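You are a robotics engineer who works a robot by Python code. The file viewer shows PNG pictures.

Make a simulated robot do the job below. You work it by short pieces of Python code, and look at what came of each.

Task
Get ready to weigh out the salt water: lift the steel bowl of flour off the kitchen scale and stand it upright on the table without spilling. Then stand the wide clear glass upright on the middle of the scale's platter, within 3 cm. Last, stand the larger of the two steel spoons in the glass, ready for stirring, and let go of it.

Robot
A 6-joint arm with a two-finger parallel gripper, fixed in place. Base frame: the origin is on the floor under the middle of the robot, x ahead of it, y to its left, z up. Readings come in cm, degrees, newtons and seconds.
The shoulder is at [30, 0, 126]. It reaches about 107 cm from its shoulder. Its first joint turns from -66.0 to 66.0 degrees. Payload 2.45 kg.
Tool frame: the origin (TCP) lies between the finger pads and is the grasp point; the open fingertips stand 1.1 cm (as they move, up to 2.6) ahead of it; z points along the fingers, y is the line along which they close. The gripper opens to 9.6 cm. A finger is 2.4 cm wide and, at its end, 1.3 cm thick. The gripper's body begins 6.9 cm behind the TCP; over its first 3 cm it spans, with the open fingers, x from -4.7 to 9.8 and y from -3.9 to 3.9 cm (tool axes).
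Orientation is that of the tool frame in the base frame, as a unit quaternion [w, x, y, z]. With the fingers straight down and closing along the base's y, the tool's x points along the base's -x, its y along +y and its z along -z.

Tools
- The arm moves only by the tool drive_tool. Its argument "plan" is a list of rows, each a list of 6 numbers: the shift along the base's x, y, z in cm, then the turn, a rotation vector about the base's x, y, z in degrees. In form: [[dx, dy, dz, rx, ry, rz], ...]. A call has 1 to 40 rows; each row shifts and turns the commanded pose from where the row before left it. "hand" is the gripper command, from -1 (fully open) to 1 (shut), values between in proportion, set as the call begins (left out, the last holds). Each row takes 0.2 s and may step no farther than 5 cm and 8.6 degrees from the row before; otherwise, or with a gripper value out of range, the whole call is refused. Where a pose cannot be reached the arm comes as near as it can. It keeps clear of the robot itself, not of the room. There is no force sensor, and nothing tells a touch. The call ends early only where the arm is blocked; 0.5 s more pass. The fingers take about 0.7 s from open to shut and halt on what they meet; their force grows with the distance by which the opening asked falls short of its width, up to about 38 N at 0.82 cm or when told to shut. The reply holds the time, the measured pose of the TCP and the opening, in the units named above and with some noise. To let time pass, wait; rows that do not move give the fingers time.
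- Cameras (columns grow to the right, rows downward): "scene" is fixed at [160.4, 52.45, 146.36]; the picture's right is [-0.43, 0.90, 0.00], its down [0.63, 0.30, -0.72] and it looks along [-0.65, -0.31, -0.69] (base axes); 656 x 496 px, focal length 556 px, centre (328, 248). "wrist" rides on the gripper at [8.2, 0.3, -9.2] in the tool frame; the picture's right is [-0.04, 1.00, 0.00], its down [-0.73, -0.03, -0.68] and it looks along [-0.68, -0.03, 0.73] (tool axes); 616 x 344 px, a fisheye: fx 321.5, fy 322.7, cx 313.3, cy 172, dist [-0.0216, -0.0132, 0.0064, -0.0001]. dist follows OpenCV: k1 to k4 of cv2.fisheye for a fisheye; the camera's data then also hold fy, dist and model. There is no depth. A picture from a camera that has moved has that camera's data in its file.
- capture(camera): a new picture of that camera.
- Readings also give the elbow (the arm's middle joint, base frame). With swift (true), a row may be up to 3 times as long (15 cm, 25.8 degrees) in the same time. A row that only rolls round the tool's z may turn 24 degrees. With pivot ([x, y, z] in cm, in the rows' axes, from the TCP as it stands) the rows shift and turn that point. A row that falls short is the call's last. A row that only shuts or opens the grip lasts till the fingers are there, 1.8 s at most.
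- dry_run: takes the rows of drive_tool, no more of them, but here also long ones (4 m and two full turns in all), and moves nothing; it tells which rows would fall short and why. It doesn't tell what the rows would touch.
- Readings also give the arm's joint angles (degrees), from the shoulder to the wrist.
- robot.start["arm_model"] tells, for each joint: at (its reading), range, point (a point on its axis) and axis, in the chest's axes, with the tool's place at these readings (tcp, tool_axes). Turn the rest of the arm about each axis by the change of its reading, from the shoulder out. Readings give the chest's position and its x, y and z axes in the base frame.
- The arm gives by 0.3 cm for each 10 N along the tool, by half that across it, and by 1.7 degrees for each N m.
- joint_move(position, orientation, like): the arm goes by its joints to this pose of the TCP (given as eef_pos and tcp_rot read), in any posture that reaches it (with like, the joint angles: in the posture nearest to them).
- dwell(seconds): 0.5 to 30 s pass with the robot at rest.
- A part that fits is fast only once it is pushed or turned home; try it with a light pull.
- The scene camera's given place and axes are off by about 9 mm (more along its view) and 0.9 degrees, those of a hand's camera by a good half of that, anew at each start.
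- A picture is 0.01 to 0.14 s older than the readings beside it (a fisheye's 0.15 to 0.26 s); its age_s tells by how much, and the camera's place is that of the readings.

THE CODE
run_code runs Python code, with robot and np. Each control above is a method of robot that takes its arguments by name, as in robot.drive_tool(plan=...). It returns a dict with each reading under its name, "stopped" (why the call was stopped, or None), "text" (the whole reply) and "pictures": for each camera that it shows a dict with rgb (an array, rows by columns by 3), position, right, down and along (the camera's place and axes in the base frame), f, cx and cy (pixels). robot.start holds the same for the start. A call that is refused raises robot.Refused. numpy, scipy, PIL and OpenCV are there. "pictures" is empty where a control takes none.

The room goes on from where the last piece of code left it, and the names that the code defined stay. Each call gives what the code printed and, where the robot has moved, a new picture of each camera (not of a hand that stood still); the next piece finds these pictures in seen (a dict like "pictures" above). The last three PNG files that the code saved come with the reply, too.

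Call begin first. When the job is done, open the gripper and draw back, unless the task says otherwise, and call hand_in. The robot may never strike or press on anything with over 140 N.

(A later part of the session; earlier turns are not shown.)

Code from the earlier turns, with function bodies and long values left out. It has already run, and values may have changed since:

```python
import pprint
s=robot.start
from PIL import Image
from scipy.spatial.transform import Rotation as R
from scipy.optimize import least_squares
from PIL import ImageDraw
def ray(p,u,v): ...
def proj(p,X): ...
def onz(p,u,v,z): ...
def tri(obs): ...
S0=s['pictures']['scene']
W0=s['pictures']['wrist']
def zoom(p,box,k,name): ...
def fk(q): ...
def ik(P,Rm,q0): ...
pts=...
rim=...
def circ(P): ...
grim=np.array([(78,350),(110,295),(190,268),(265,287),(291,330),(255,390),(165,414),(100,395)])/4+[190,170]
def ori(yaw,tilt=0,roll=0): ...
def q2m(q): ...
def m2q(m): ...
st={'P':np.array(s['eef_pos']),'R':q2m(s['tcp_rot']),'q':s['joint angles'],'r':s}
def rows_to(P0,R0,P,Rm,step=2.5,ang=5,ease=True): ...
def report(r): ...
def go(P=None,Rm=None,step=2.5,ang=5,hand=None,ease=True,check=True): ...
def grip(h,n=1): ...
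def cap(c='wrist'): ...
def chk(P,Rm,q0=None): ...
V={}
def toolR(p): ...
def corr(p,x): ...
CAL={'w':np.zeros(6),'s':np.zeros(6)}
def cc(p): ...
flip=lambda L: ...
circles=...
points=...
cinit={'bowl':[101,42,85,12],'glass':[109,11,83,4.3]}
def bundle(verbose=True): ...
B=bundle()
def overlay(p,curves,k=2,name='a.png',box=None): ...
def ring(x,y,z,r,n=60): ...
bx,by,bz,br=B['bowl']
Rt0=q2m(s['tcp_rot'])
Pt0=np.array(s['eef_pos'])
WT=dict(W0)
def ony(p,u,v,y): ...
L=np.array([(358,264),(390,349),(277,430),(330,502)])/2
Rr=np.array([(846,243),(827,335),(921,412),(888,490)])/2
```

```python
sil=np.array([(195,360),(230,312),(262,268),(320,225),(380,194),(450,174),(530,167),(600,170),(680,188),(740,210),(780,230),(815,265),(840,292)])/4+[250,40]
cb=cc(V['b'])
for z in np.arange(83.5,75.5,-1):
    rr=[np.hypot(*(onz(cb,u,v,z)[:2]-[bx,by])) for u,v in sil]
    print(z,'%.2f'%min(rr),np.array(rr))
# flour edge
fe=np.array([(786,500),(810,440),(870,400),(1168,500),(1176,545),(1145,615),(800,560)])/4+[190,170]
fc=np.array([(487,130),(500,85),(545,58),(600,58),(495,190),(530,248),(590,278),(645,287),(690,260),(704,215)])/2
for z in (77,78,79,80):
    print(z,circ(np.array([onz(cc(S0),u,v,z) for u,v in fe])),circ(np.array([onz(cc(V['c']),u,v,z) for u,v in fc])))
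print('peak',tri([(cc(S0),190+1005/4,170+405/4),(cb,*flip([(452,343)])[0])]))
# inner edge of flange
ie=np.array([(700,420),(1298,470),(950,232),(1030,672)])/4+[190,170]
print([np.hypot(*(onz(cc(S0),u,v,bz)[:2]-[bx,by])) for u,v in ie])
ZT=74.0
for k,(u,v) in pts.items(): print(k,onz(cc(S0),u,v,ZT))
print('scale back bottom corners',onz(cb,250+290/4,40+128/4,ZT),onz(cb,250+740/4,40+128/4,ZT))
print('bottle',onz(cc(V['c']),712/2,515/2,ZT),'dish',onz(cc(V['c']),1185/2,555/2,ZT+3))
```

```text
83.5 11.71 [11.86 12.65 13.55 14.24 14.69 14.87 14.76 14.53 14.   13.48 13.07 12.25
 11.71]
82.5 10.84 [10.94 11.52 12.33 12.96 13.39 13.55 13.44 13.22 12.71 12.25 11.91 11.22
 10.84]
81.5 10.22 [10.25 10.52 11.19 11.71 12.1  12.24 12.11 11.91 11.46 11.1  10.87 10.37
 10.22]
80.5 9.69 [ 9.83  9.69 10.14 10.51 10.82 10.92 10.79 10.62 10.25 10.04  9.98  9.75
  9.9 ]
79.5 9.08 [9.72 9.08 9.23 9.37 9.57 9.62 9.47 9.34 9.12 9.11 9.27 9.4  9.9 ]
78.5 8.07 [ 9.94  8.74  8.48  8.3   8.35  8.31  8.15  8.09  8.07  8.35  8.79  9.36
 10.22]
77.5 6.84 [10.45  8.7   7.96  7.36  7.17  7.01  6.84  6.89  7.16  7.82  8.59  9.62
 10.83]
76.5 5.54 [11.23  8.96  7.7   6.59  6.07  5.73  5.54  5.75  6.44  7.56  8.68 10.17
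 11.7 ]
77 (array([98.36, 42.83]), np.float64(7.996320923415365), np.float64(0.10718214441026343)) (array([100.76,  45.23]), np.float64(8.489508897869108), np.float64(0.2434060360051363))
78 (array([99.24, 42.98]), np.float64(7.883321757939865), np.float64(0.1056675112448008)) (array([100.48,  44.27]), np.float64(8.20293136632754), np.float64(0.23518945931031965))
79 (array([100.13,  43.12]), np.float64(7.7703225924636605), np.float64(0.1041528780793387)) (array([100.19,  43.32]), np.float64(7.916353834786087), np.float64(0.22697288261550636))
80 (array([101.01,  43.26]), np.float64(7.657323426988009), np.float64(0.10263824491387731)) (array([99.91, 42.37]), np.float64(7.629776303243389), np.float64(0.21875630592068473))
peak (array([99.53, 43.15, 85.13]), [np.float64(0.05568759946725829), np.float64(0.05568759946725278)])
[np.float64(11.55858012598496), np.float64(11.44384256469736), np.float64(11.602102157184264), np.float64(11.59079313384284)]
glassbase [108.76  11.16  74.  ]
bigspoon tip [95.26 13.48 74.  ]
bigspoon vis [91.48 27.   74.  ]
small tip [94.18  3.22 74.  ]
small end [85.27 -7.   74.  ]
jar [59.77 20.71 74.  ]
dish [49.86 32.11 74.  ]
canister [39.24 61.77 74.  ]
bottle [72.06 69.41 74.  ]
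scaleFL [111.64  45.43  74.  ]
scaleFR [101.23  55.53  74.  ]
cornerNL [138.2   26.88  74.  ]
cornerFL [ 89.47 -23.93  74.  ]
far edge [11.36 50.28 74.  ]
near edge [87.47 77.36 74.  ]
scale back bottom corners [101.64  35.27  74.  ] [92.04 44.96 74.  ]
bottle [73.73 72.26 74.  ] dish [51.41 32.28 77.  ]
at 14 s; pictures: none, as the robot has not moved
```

```python
yaw=31.6;TL=34
def bowl_tcp(cx,cy,yaw,z): return np.array([cx-11.23*np.cos(np.radians(yaw)),cy-11.23*np.sin(np.radians(yaw)),z])
G=bowl_tcp(bx,by,yaw,83.15);RG=ori(yaw,TL,-90)
q=chk(G-7*RG[:,2],RG);q=chk(G,RG,q);print(fk(q)[2])
q=chk(G+[0,0,5],RG,q)
for yw in (31.6,40,47):
    for z in (87,80.5):
        q=chk(bowl_tcp(74,47,yw,z),ori(yw,TL,-90),q)
    print(fk(q)[2])
for uv in [(281,148),(447,115)]:
    print([onz(cc(S0),*uv,z) for z in (20,40,60,74)])
```

```text
[87.21 35.16 88.95] q [-31.52  22.84   0.   104.68   0.04 -93.52 -90.06] err 0.00 elbow [47.83 10.98 86.53]
[90.54 37.21 83.15] q [-31.52  24.     0.    93.44   0.04 -83.44 -90.07] err 0.00 elbow [48.51 11.4  86.97]
[[ 29.88  -0.03 135.97]
 [ 29.88  -0.03 125.97]
 [ 34.51   2.81 113.77]
 [ 48.51  11.4   86.97]
 [ 59.69  18.26  89.14]
 [ 80.    30.72 101.52]
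 [ 83.33  32.77  95.72]]
[90.54 37.21 88.15] q [-31.52  26.69   0.    97.     0.04 -89.69 -90.06] err 0.00 elbow [50.05 12.34 88.04]
[64.44 41.12 87.  ] q [-55.28   7.41   0.   123.97 -13.16 -99.43 -72.21] err 0.00 elbow [35.47  8.04 82.35]
[64.44 41.12 80.5 ] q [-55.28   2.91   0.   118.64 -12.98 -89.84 -69.98] err 0.00 elbow [33.5   5.19 81.72]
[[ 29.88  -0.03 135.97]
 [ 29.88  -0.03 125.97]
 [ 30.26   0.53 112.63]
 [ 33.5    5.19  81.72]
 [ 40.86  15.82  84.82]
 [ 53.89  34.62  98.87]
 [ 57.22  36.67  93.07]]
[65.4  39.78 87.  ] q [-50.73   6.25   0.   125.47  -6.04 -98.14 -81.93] err 0.00 elbow [35.53  6.88 82.16]
[65.4  39.78 80.5 ] q [-50.73   1.66   0.   120.08  -5.98 -88.22 -80.88] err 0.00 elbow [33.29  4.14 81.59]
[[ 29.88  -0.03 135.97]
 [ 29.88  -0.03 125.97]
 [ 30.12   0.27 112.62]
 [ 33.29   4.14  81.59]
 [ 41.46  14.14  84.74]
 [ 55.91  31.82  98.87]
 [ 58.91  34.33  93.07]]
[66.34 38.79 87.  ] q [-46.72   5.95   0.   125.85   0.15 -97.8  -90.21] err 0.00 elbow [35.84  6.3  82.12]
[66.34 38.79 80.5 ] q [-46.72   1.34   0.   120.45   0.15 -87.79 -90.24] err 0.00 elbow [33.41  3.71 81.56]
[[ 29.88  -0.03 135.97]
 [ 29.88  -0.03 125.97]
 [ 30.09   0.2  112.62]
 [ 33.41   3.71  81.56]
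 [ 42.26  13.11  84.72]
 [ 57.9   29.72  98.87]
 [ 60.56  32.59  93.07]]
[array([ -2.64, -46.64,  20.  ]), array([ 22.96, -31.04,  40.  ]), array([ 48.55, -15.43,  60.  ]), array([66.47, -4.51, 74.  ])]
[array([-56.55,   6.66,  20.  ]), array([-22.51,  13.92,  40.  ]), array([11.52, 21.18, 60.  ]), array([35.35, 26.26, 74.  ])]
at 14 s; pictures: none, as the robot has not moved
```

```python
go(G-7*RG[:,2],RG,hand=0.1)
V['d']=cap()
overlay(V['d'],[ring(*B['bowl'],n=120),G[None]],2,'a.png')
```

```text
t 15.7 pos [87.26, 35.21, 89.03] err [0.05 0.05 0.08] rot err [-0.35  0.33 -0.18] open 4.28 q [-31.7, 22.9, 0.0, 105.1, -0.3, -94.4, -89.8] elbow [47.94, 11.17, 86.57] stopped None
at 16 s; pictures: scene, wrist, a.png
```

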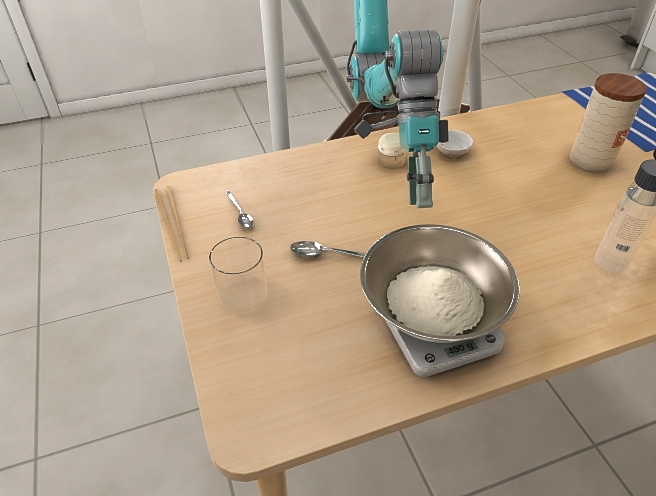

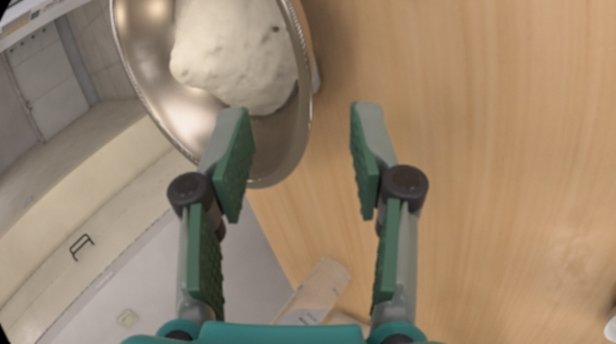

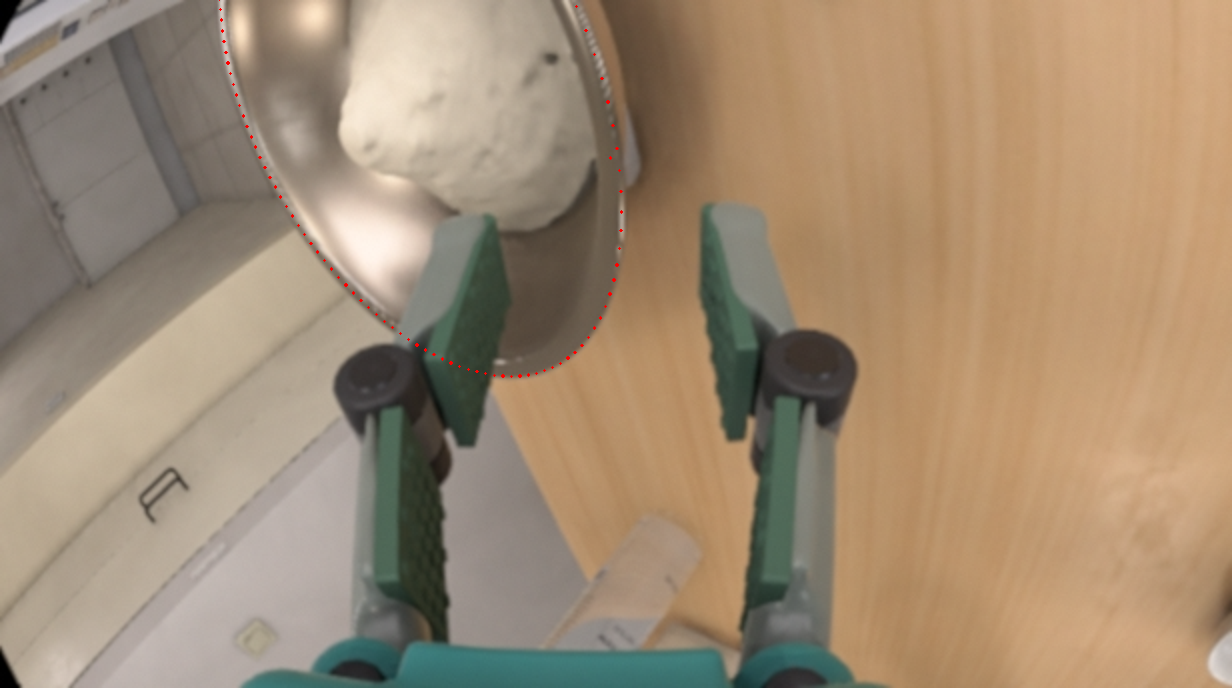

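```python
go(G,RG,step=1.5)
V['e']=cap()
overlay(V['e'],[ring(*B['bowl'],n=120),G[None]],2,'a.png')
zoom(cap('scene'),(340,150,540,390),4,'b.png')
```

```text
t 17.6 pos [90.48, 37.14, 83.32] err [-0.06 -0.07  0.17] rot err [-0.28  0.01 -0.11] open 4.28 q [-31.6, 23.8, 0.0, 94.4, -0.3, -84.1, -89.9] elbow [48.64, 11.35, 86.84] stopped None
at 18 s; pictures: scene, wrist, a.png, b.png
```

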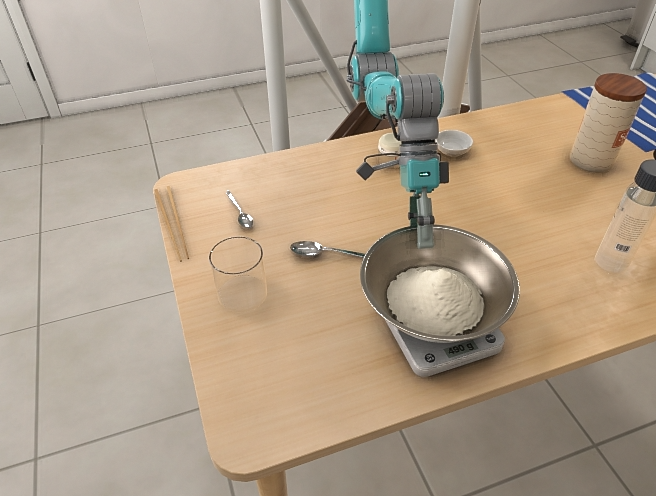

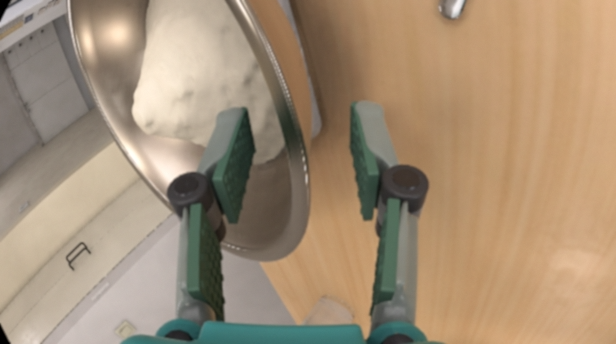

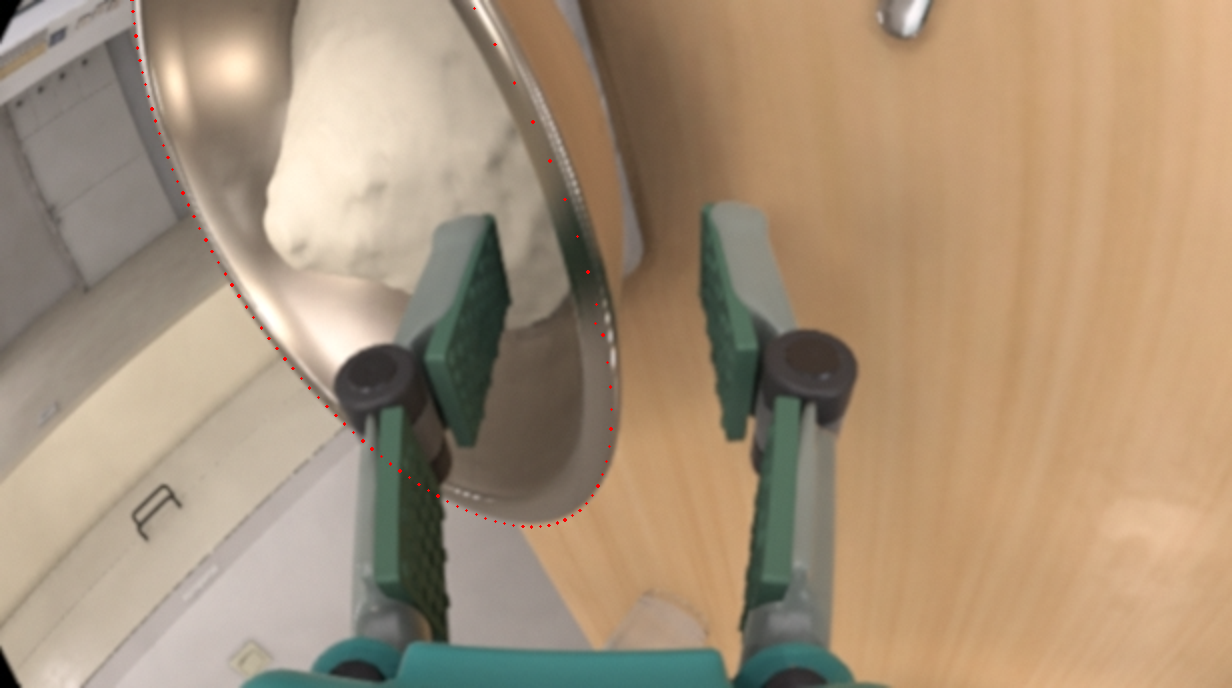

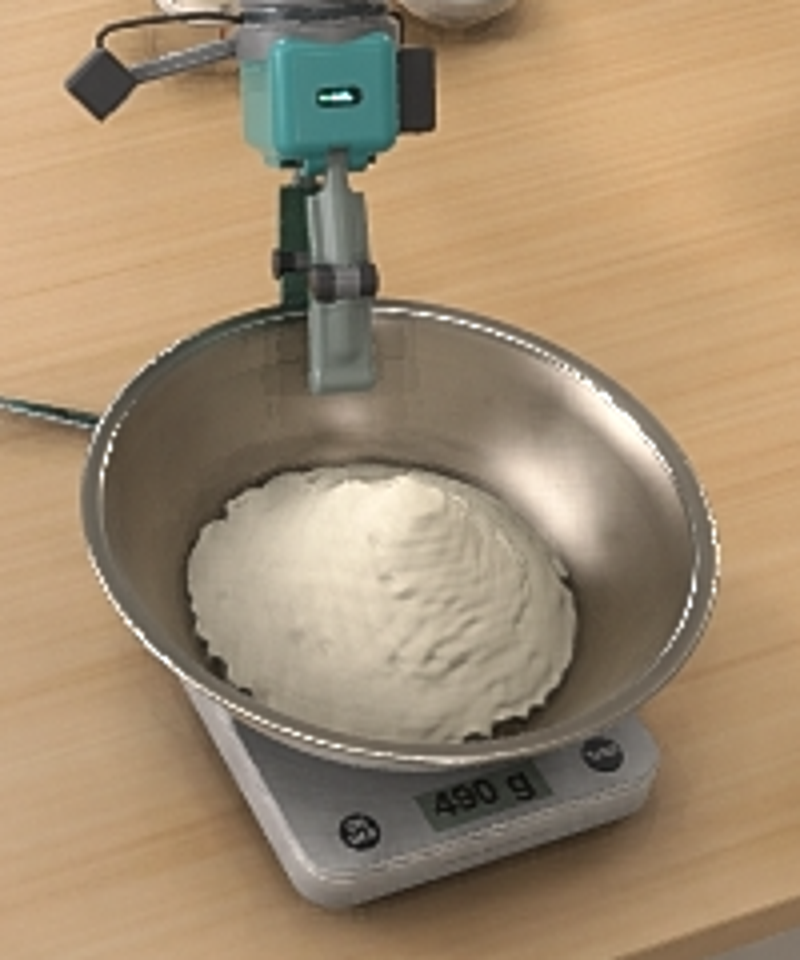

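```python
circles['bowl']['e']=np.array([(134,10),(152,110),(184,192),(238,292),(305,378),(470,512),(535,526),(580,509),(612,462),(620,400),(616,330),(597,250),(568,160),(532,75),(497,8)])/2
circles['bowl']['d']=np.array([(221,10),(233,82),(260,157),(306,238),(370,312),(515,377),(570,358),(607,308),(624,230),(620,140),(602,68),(581,8)])/2
B=bundle()
bx,by,bz,br=B['bowl']
for a,b in zip(L,Rr): print(ony(cc(WT),*a,-4.79),ony(cc(WT),*b,4.79))
r=st['r'];Pm=np.array(r['eef_pos']);Rm=q2m(r['tcp_rot'])
F=np.array([bx-br*np.cos(np.radians(yaw)),by-br*np.sin(np.radians(yaw)),bz])
print('flange in tool',Rm.T@(F-Pm))
overlay(V['e'],[ring(*B['bowl'],n=120)],2,'a.png')
```

```text
rms 0.8117710373641389 {'w': array([ 0.51,  0.13, -0.02, -0.19, -0.49,  0.42]), 's': array([ 0.33, -0.51, -1.57, -0.13,  0.  ,  0.17])}
{'bowl': array([100.17,  43.16,  84.05,  12.27]),
 'ch1': array([107.27,  -3.14,  74.12]),
 'ch2': array([106.2 ,  -2.28,  74.17]),
 'glass': array([109.28,  11.56,  83.85,   4.26]),
 'hend': array([90.  , 32.13, 74.39])}
[ 1.47 -4.79  0.2 ] [0.77 4.79 1.15]
[-0.78 -4.79  0.2 ] [-1.81  4.79  1.22]
[ 1.55 -4.79 -3.98] [ 0.9   4.79 -3.46]
[-0.5  -4.79 -3.88] [-1.14  4.79 -3.48]
flange in tool [-0.05  0.31 -1.08]
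at 18 s; pictures: a.png
```

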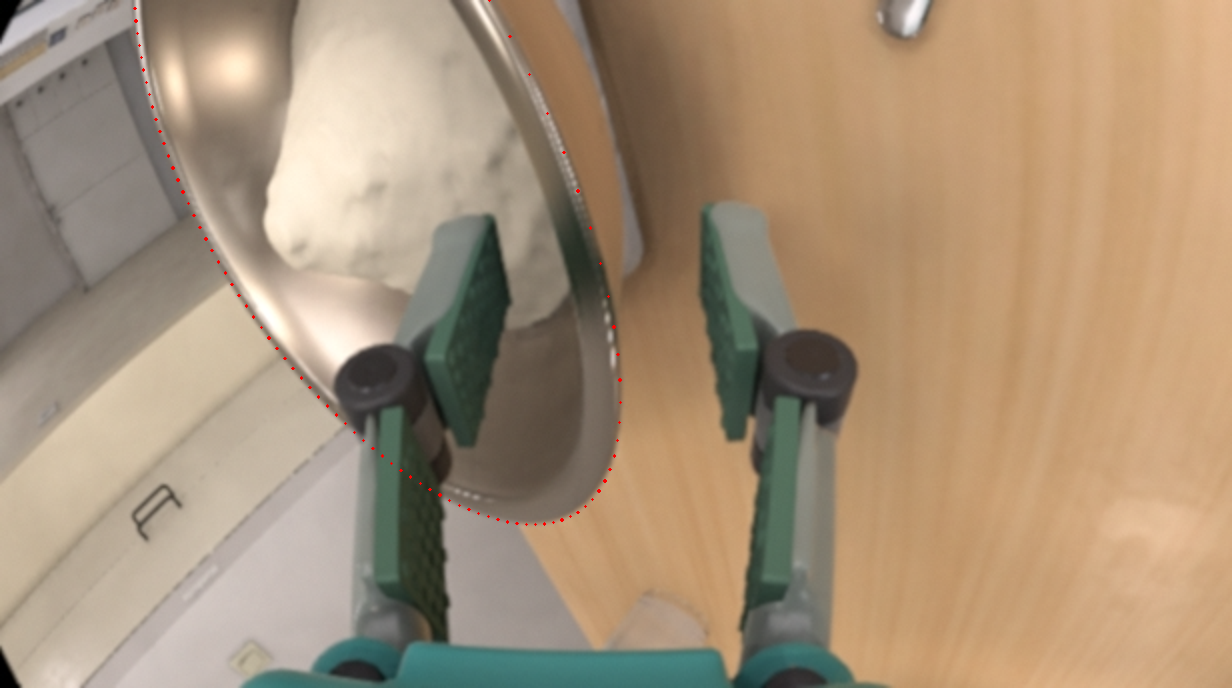

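```python
G2=G+0.15*RG[:,1]+0.3*RG[:,2]
go(G2)
grip(0.68,3)
zoom(cap(),(150,0,450,300),3,'a.png')
grip(1.0,5)
V['f']=cap()
zoom(V['f'],(150,0,450,300),3,'b.png')
zoom(cap('scene'),(340,150,540,390),4,'c.png')
```

```text
t 18.3 pos [90.55, 37.32, 82.93] err [-0.03  0.09  0.11] rot err [-0.28  0.01 -0.11] open 4.28 q [-31.7, 23.7, 0.0, 93.8, -0.3, -83.5, -89.8] elbow [48.36, 11.32, 87.01] stopped None
t 19.4 pos [90.54, 37.34, 82.93] err [-0.04  0.11  0.11] rot err [-0.28  0.01 -0.11] open 1.55 q [-31.7, 23.8, 0.0, 93.8, -0.3, -83.6, -89.8] elbow [48.47, 11.2, 86.8] stopped None
t 21.0 pos [90.59, 37.3, 83.06] err [0.01 0.07 0.24] rot err [ 0.02 -0.57  0.3 ] open 0.95 q [-31.7, 23.6, 0.0, 94.1, -0.1, -83.1, -90.4] elbow [48.45, 11.3, 87.07] stopped None
at 21 s; pictures: scene, wrist, a.png, b.png, c.png
```

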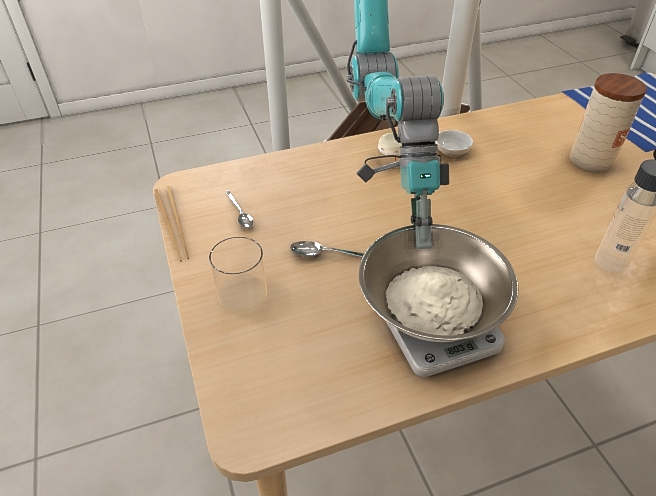

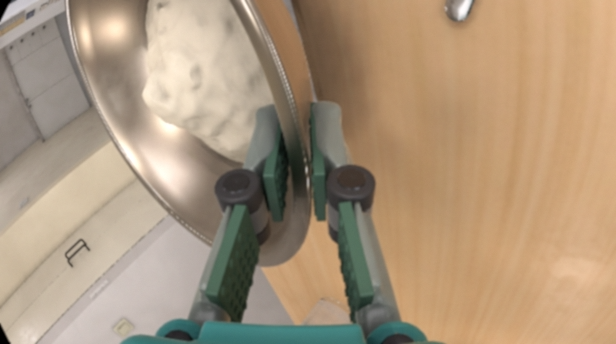

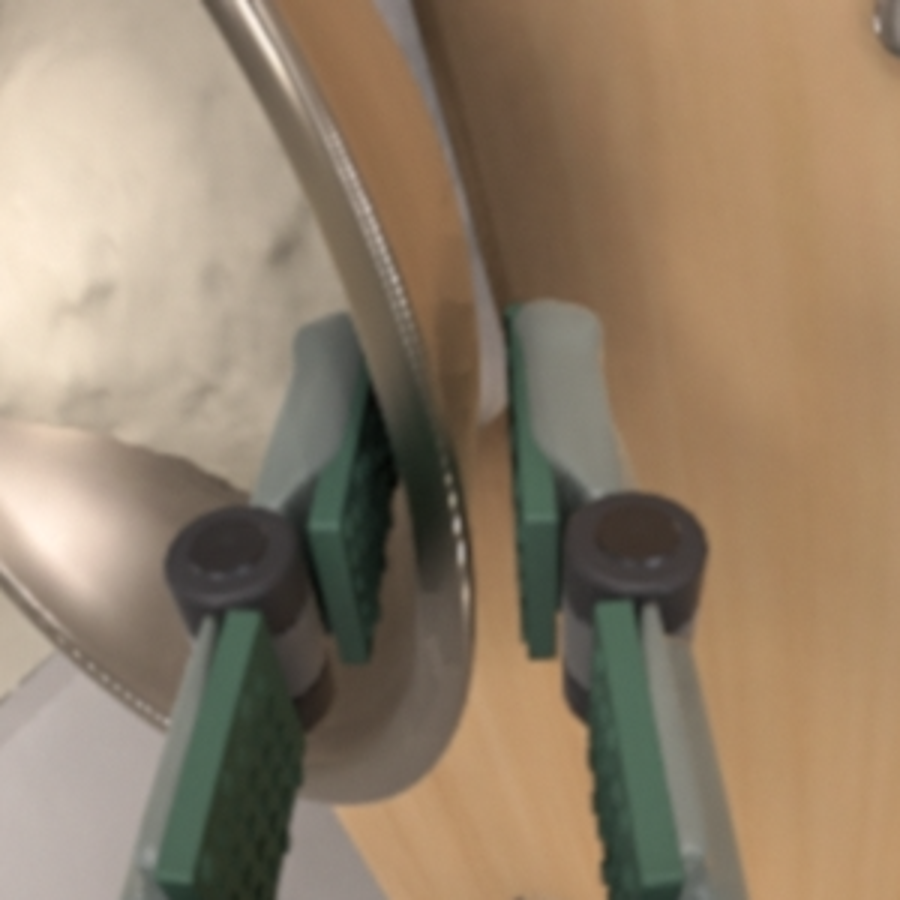

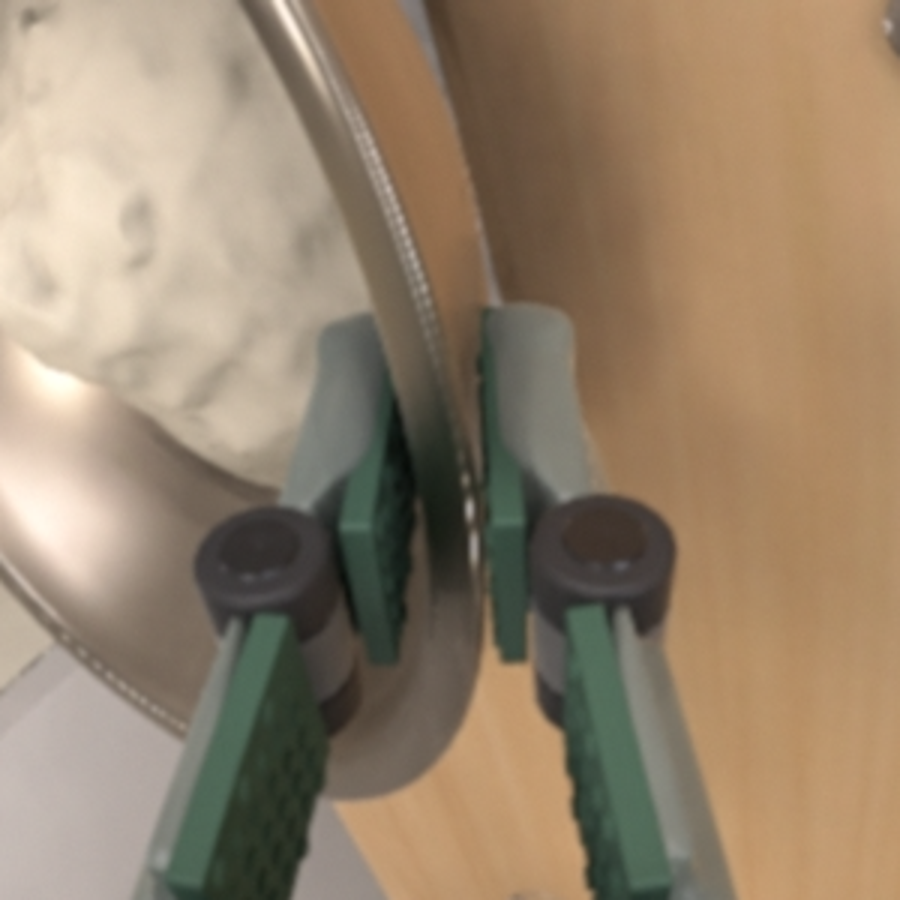

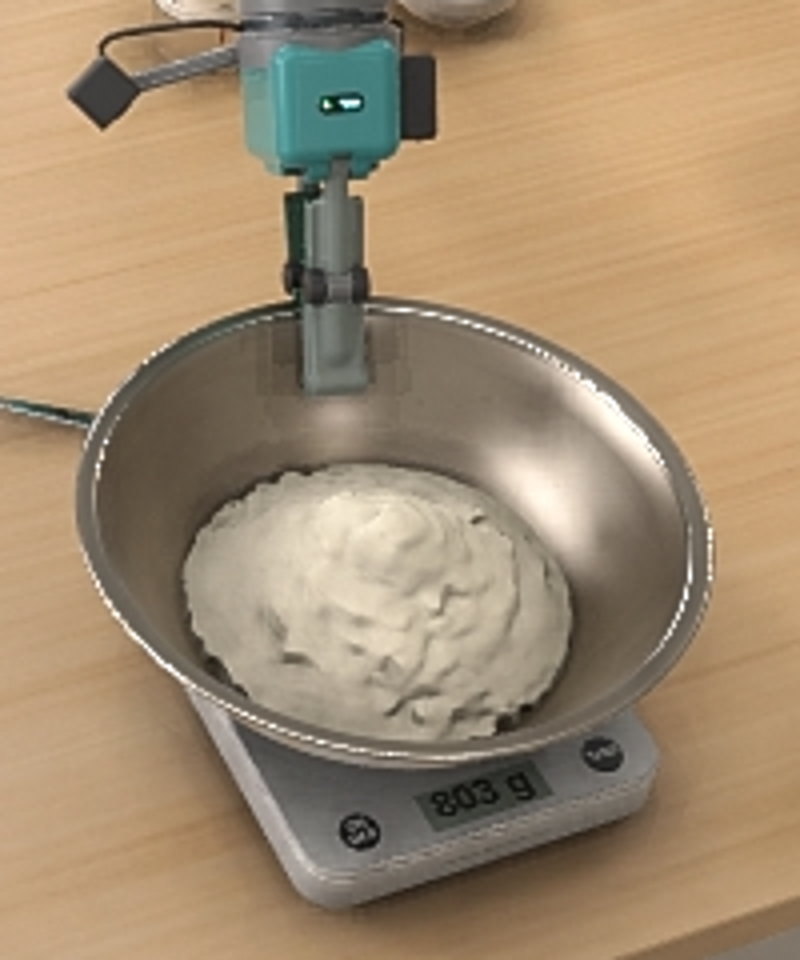

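```python
go(G2+[0,0,2.0],step=0.4)
V['g']=cap()
zoom(V['g'],(150,0,450,300),3,'b.png')
zoom(cap('scene'),(340,150,540,390),4,'c.png')
```

```text
t 23.1 pos [90.52, 37.36, 84.88] err [-0.06  0.13  0.06] rot err [0.16 0.13 0.03] open 2.13 q [-31.6, 24.7, 0.0, 95.3, 0.1, -86.0, -89.9] elbow [48.91, 11.68, 87.31] stopped None
at 24 s; pictures: scene, wrist, b.png, c.png
```

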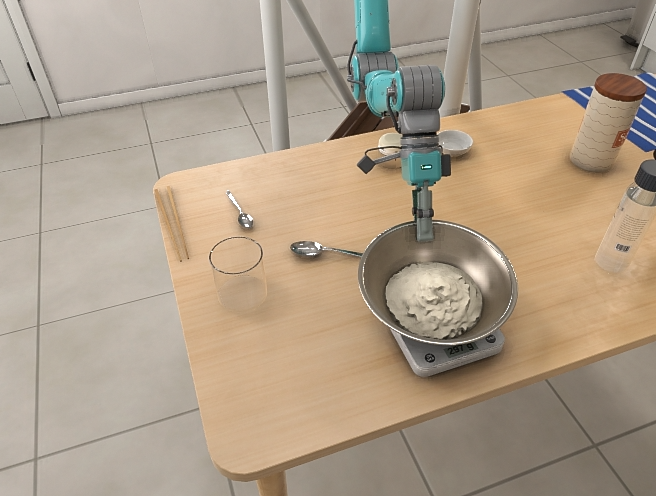

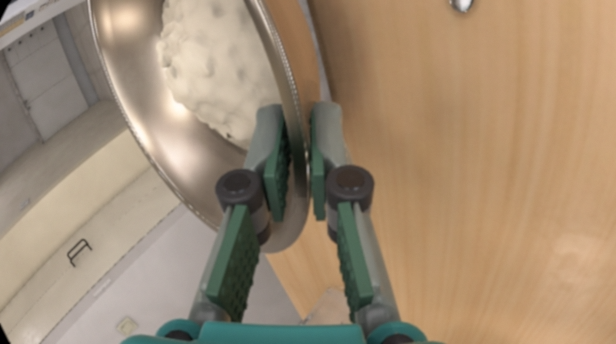

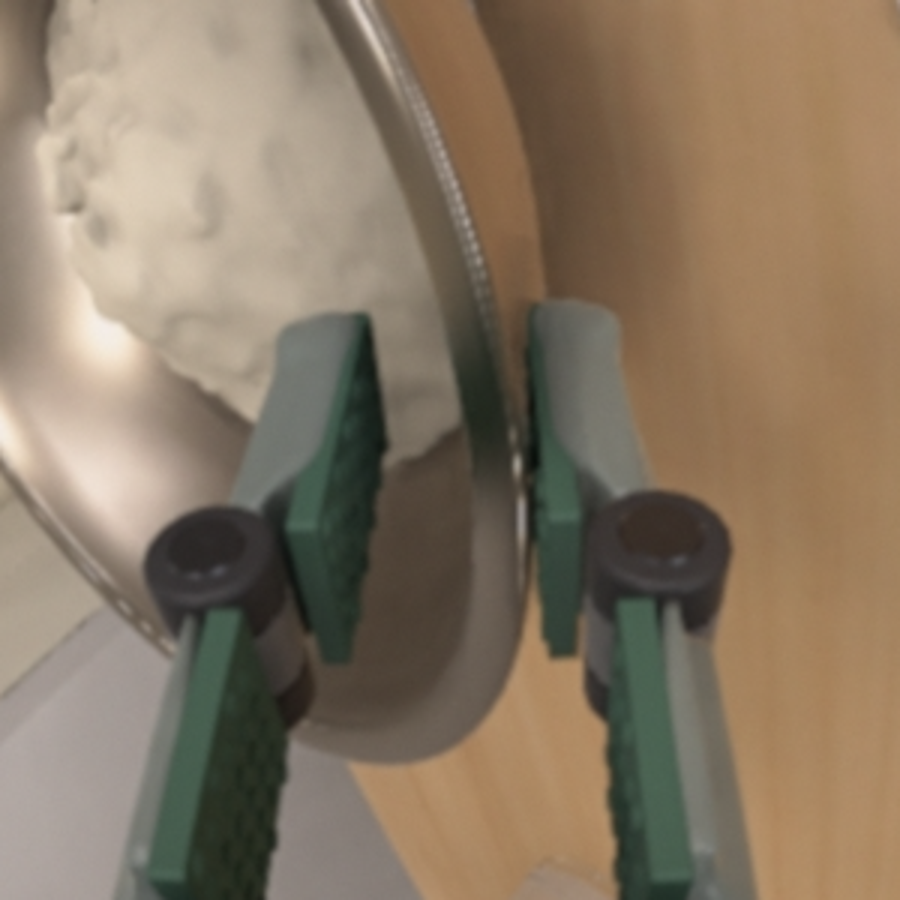

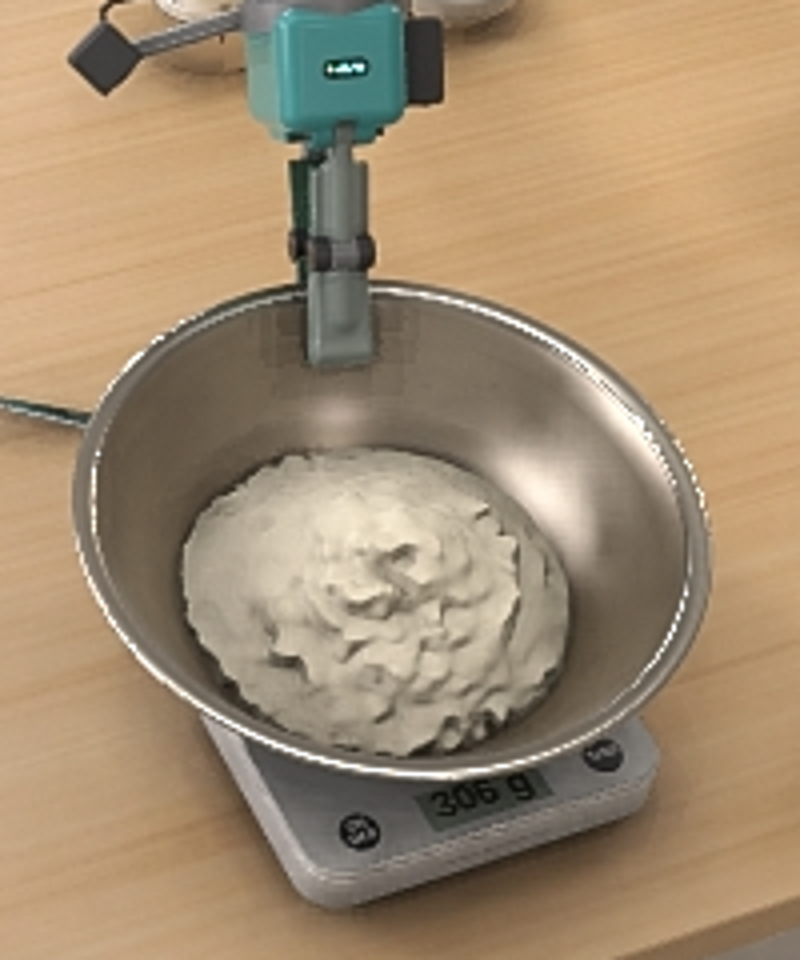

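```python
for i in range(6):
    r=robot.dwell(seconds=0.5);print(r['time_s'],r['opening'],r['eef_pos'],r['tcp_rot'])
print(r['text'])
V['g']=cap()
zoom(V['g'],(150,0,450,300),3,'b.png')
zoom(cap('scene'),(340,150,540,390),4,'c.png')
```

```text
24.5 0.93 [90.51, 37.38, 84.84] [-0.254, 0.836, -0.466, 0.139]
25.0 0.93 [90.51, 37.38, 84.84] [-0.254, 0.836, -0.466, 0.139]
25.6 0.93 [90.51, 37.38, 84.83] [-0.255, 0.836, -0.466, 0.14]
26.1 0.93 [90.51, 37.38, 84.83] [-0.255, 0.836, -0.466, 0.14]
26.6 0.93 [90.51, 37.38, 84.83] [-0.255, 0.836, -0.466, 0.14]
27.1 0.93 [90.52, 37.38, 84.83] [-0.255, 0.836, -0.466, 0.14]
time_s: 27.1
eef_pos: [90.52, 37.38, 84.83]
tcp_rot: [-0.255, 0.836, -0.466, 0.14]
opening: 0.93
joint angles: [-31.6, 24.8, 0.0, 95.2, 0.3, -86.1, -90.0]
elbow: [49.26, 11.47, 87.21]
chest position: [30.28, 0.08, 125.98]
chest axes: [[1.0, 0.0, -0.0019], [0.0, 1.0, -0.0007], [0.0019, 0.0007, 1.0]]
at 27 s; pictures: scene, wrist, b.png, c.png
```

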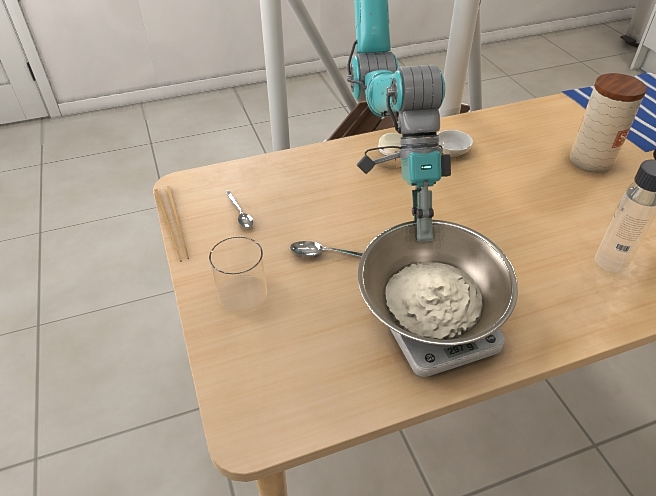

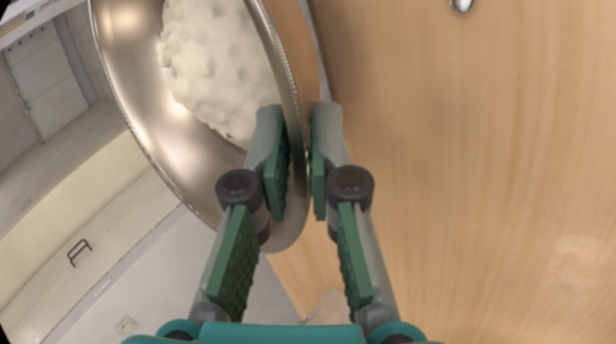

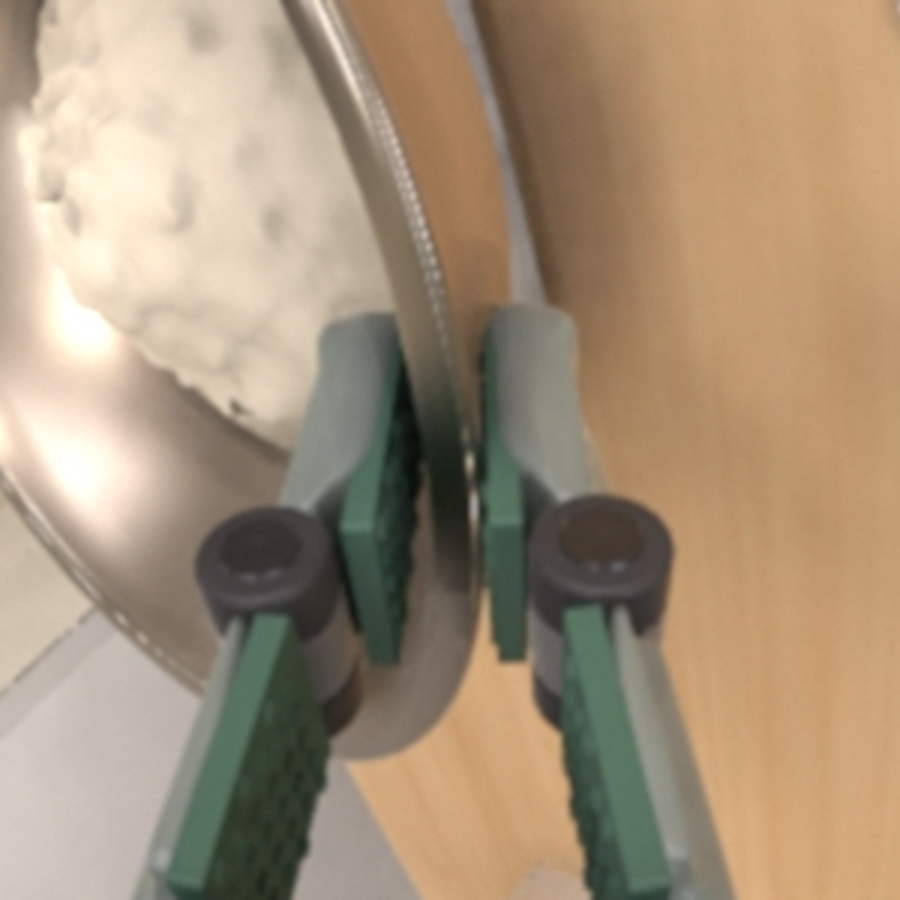

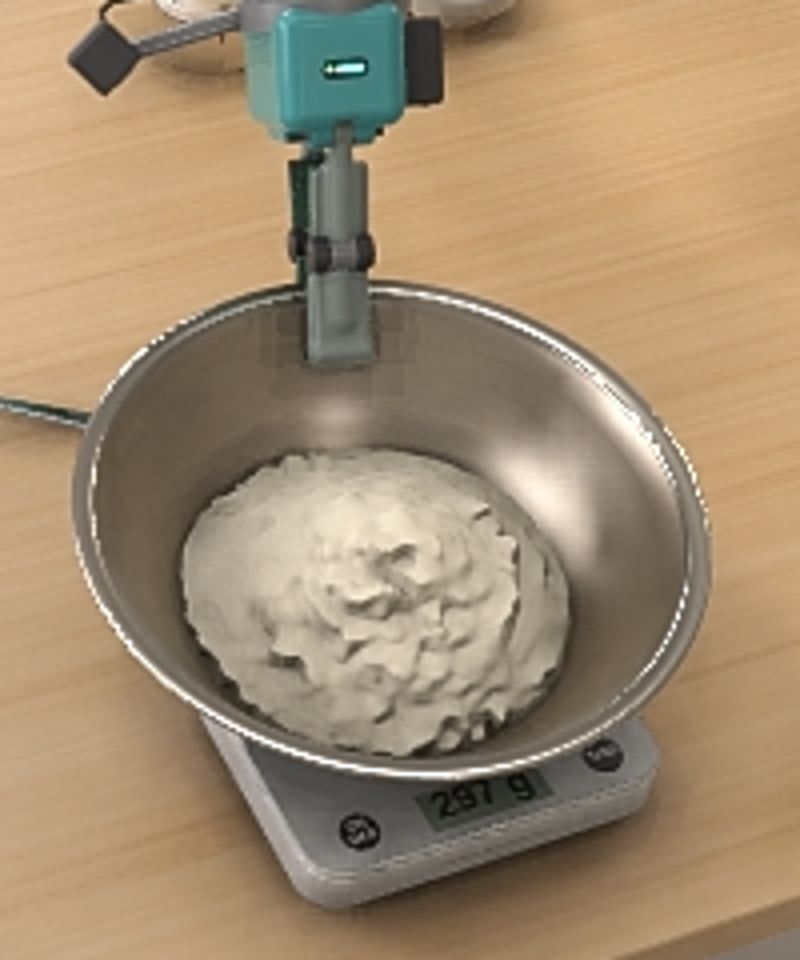

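```python
Sg=cap('scene');rg=robot.dwell(seconds=0.5)
Image.fromarray(V['f']['rgb']).crop((40,0,400,300)).resize((1080,900),Image.BICUBIC).save('a.png')
Image.fromarray(V['g']['rgb']).crop((40,0,400,300)).resize((1080,900),Image.BICUBIC).save('b.png')
Vf=V.pop('f');Vg=V.pop('g')
```

```text
at 28 s; pictures: scene, wrist, a.png, b.png
```

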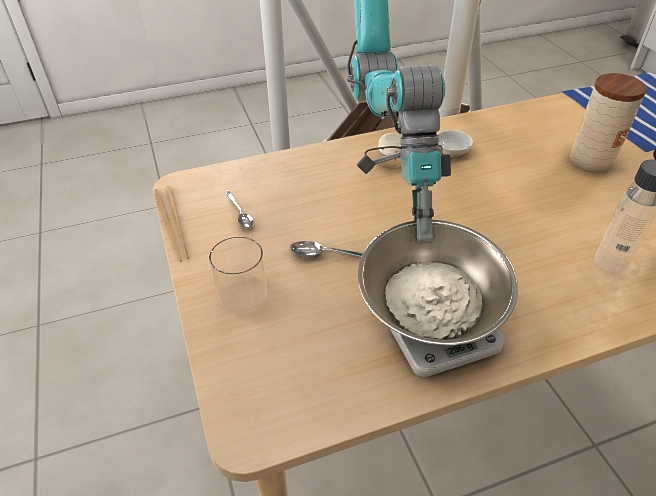

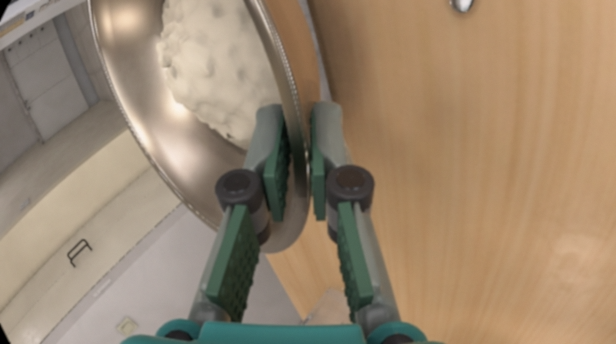

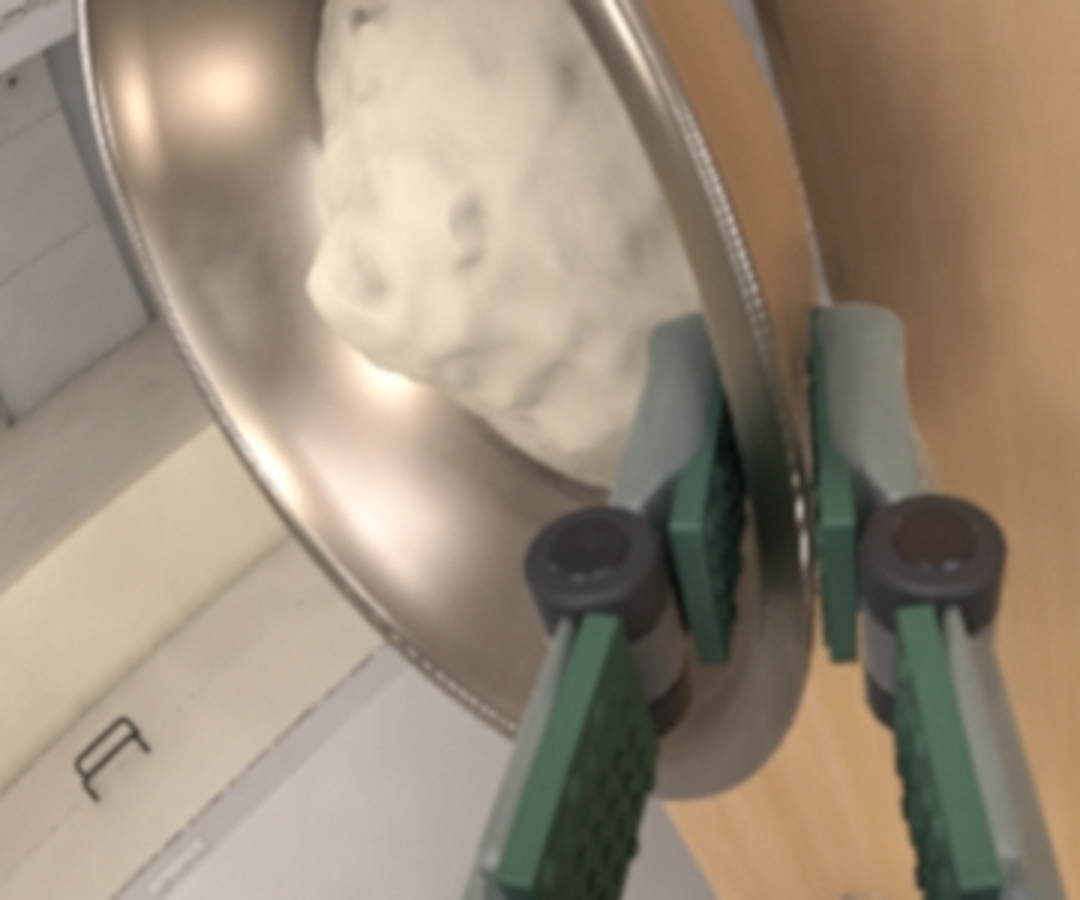

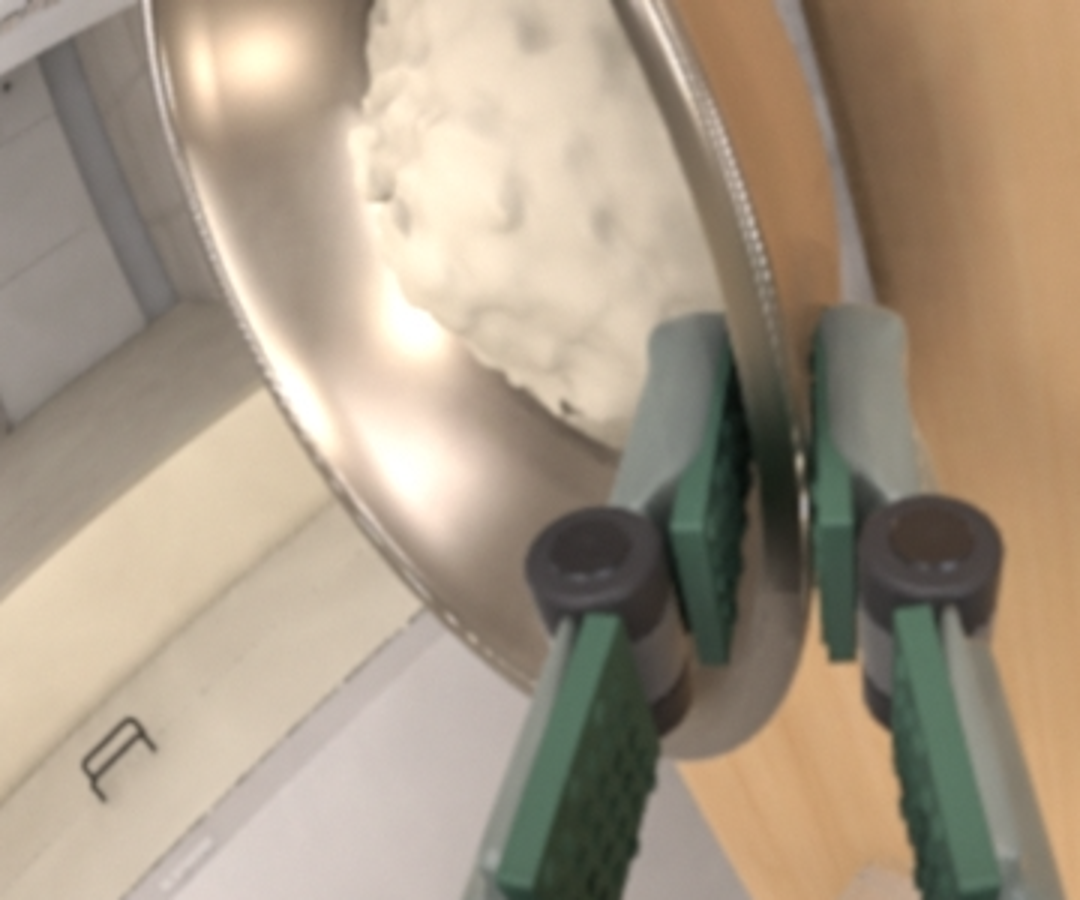

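```python
def tool_of(p):
    C=np.c_[p['right'],p['down'],p['along']];Ct=np.c_[WT['right'],WT['down'],WT['along']]
    Rm=C@Ct.T;return p['position']-Rm@WT['position'],Rm
def ring3(c,tx,ty,r,n=361,dz=0):
    t=np.linspace(0,2*np.pi,n);Rm=R.from_rotvec([tx,ty,0],degrees=True).as_matrix()
    return c+np.c_[r*np.cos(t),r*np.sin(t),np.full(n,dz)]@Rm.T
def fit5(obs,x0,r):
    def f(x):
        P=ring3(x[:3],x[3],x[4],r);o=[]
        for p,uv in obs:
            U=proj(cc(p),P)
            for w in uv:
                j=np.argmin(np.linalg.norm((U[:-1]+U[1:])/2-w,axis=1));t=U[j+1]-U[j];t/=np.linalg.norm(t)
                o.append(t[0]*(w-U[j])[1]-t[1]*(w-U[j])[0])
        return np.array(o)
    o=least_squares(f,x0);return o.x,np.sqrt(np.mean(o.fun**2))
uf=np.array([(78,10),(96,130),(152,295),(230,445),(315,565),(420,672),(505,735),(690,799),(765,765),(805,670),(812,520),(790,400),(750,255),(705,145),(640,10)])/3+[40,0]
ug=np.array([(143,10),(165,130),(222,290),(290,425),(370,545),(460,640),(520,688),(700,759),(770,720),(803,630),(808,480),(785,330),(758,225),(715,105),(672,10)])/3+[40,0]
def describe(p,x):
    Pm,Rm=tool_of(p);P=ring3(x[:3],x[3],x[4],br);T=(P-Pm)@Rm
    j=np.argmin(np.linalg.norm(T,axis=1));n=R.from_rotvec([x[3],x[4],0],degrees=True).apply([0,0,1])
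    print('fit',x,'tilt',np.degrees(np.arccos(n[2])),'nearest flange pt in tool',T[j],'axis in tool',Rm.T@n,'angle',np.degrees(np.arctan2(-(Rm.T@n)[1],-(Rm.T@n)[2])))
for p,u in((Vf,uf),(Vg,ug)):
    x,e=fit5([(p,u)],[bx,by,bz,0,0],br);print(e);describe(p,x)
overlay(Sg,[ring3(x[:3],x[3],x[4],br,60)],4,'a.png',(340,150,540,390))
```

```text
0.42097426807754784
fit [100.13  43.09  84.33   1.02   0.06] tilt 1.0257906951092062 nearest flange pt in tool [ 0.04  0.24 -1.42] axis in tool [ 0.02 -0.56 -0.83] angle 34.00567343554402
0.4564414089960327
fit [100.55  42.83  84.6   -1.22   4.46] tilt 4.625575960405036 nearest flange pt in tool [-0.04  0.2  -0.9 ] axis in tool [ 0.02 -0.62 -0.78] angle 38.33630654239417
at 28 s; pictures: a.png
```

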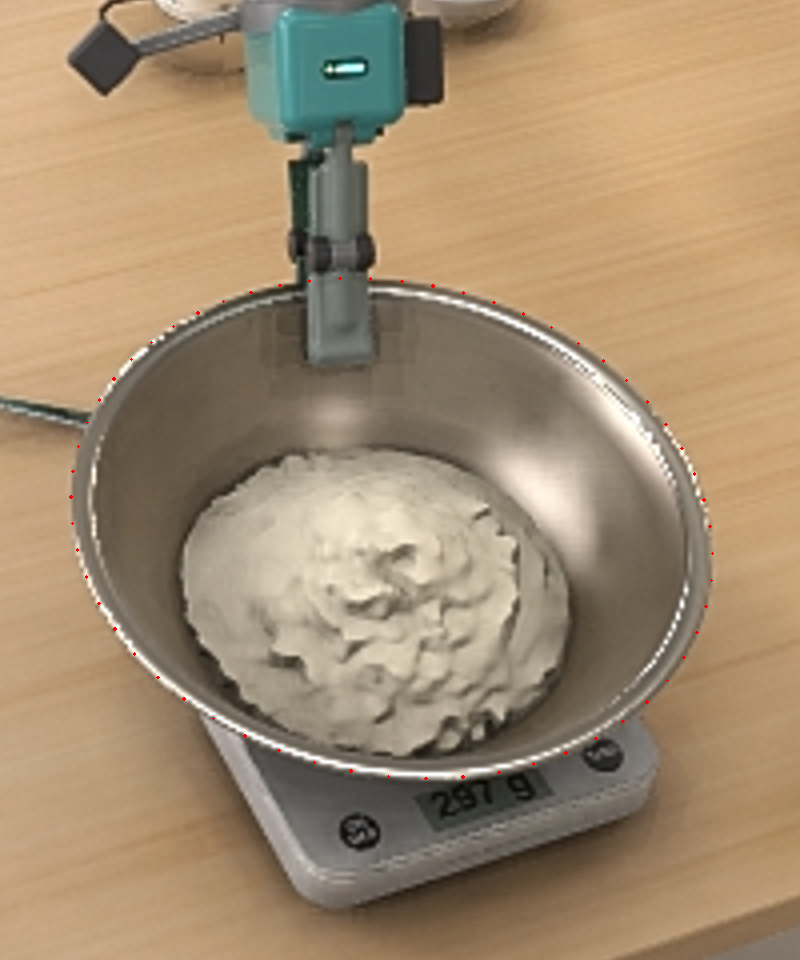

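```python
go(G2+[0,0,0.55],step=0.4)
zoom(cap('scene'),(340,150,540,390),4,'c.png')
grip(0.5,4)
Vh=cap();Sh=cap('scene')
Image.fromarray(Vh['rgb']).crop((40,0,400,300)).resize((1080,900),Image.BICUBIC).save('a.png')
zoom(Sh,(340,150,540,390),4,'b.png')
```

```text
t 29.1 pos [90.62, 37.36, 83.55] err [0.04 0.13 0.18] rot err [ 0.39 -0.65  0.32] open 0.97 q [-31.7, 23.6, 0.0, 94.8, 0.0, -83.6, -90.2] elbow [48.52, 11.54, 86.82] stopped None
t 30.5 pos [90.6, 37.31, 83.48] err [0.02 0.08 0.11] rot err [ 0.14  0.31 -0.05] open 2.4 q [-31.6, 23.9, 0.0, 94.3, 0.1, -84.2, -89.7] elbow [48.73, 11.71, 86.87] stopped None
at 31 s; pictures: scene, wrist, c.png, a.png, b.png
```

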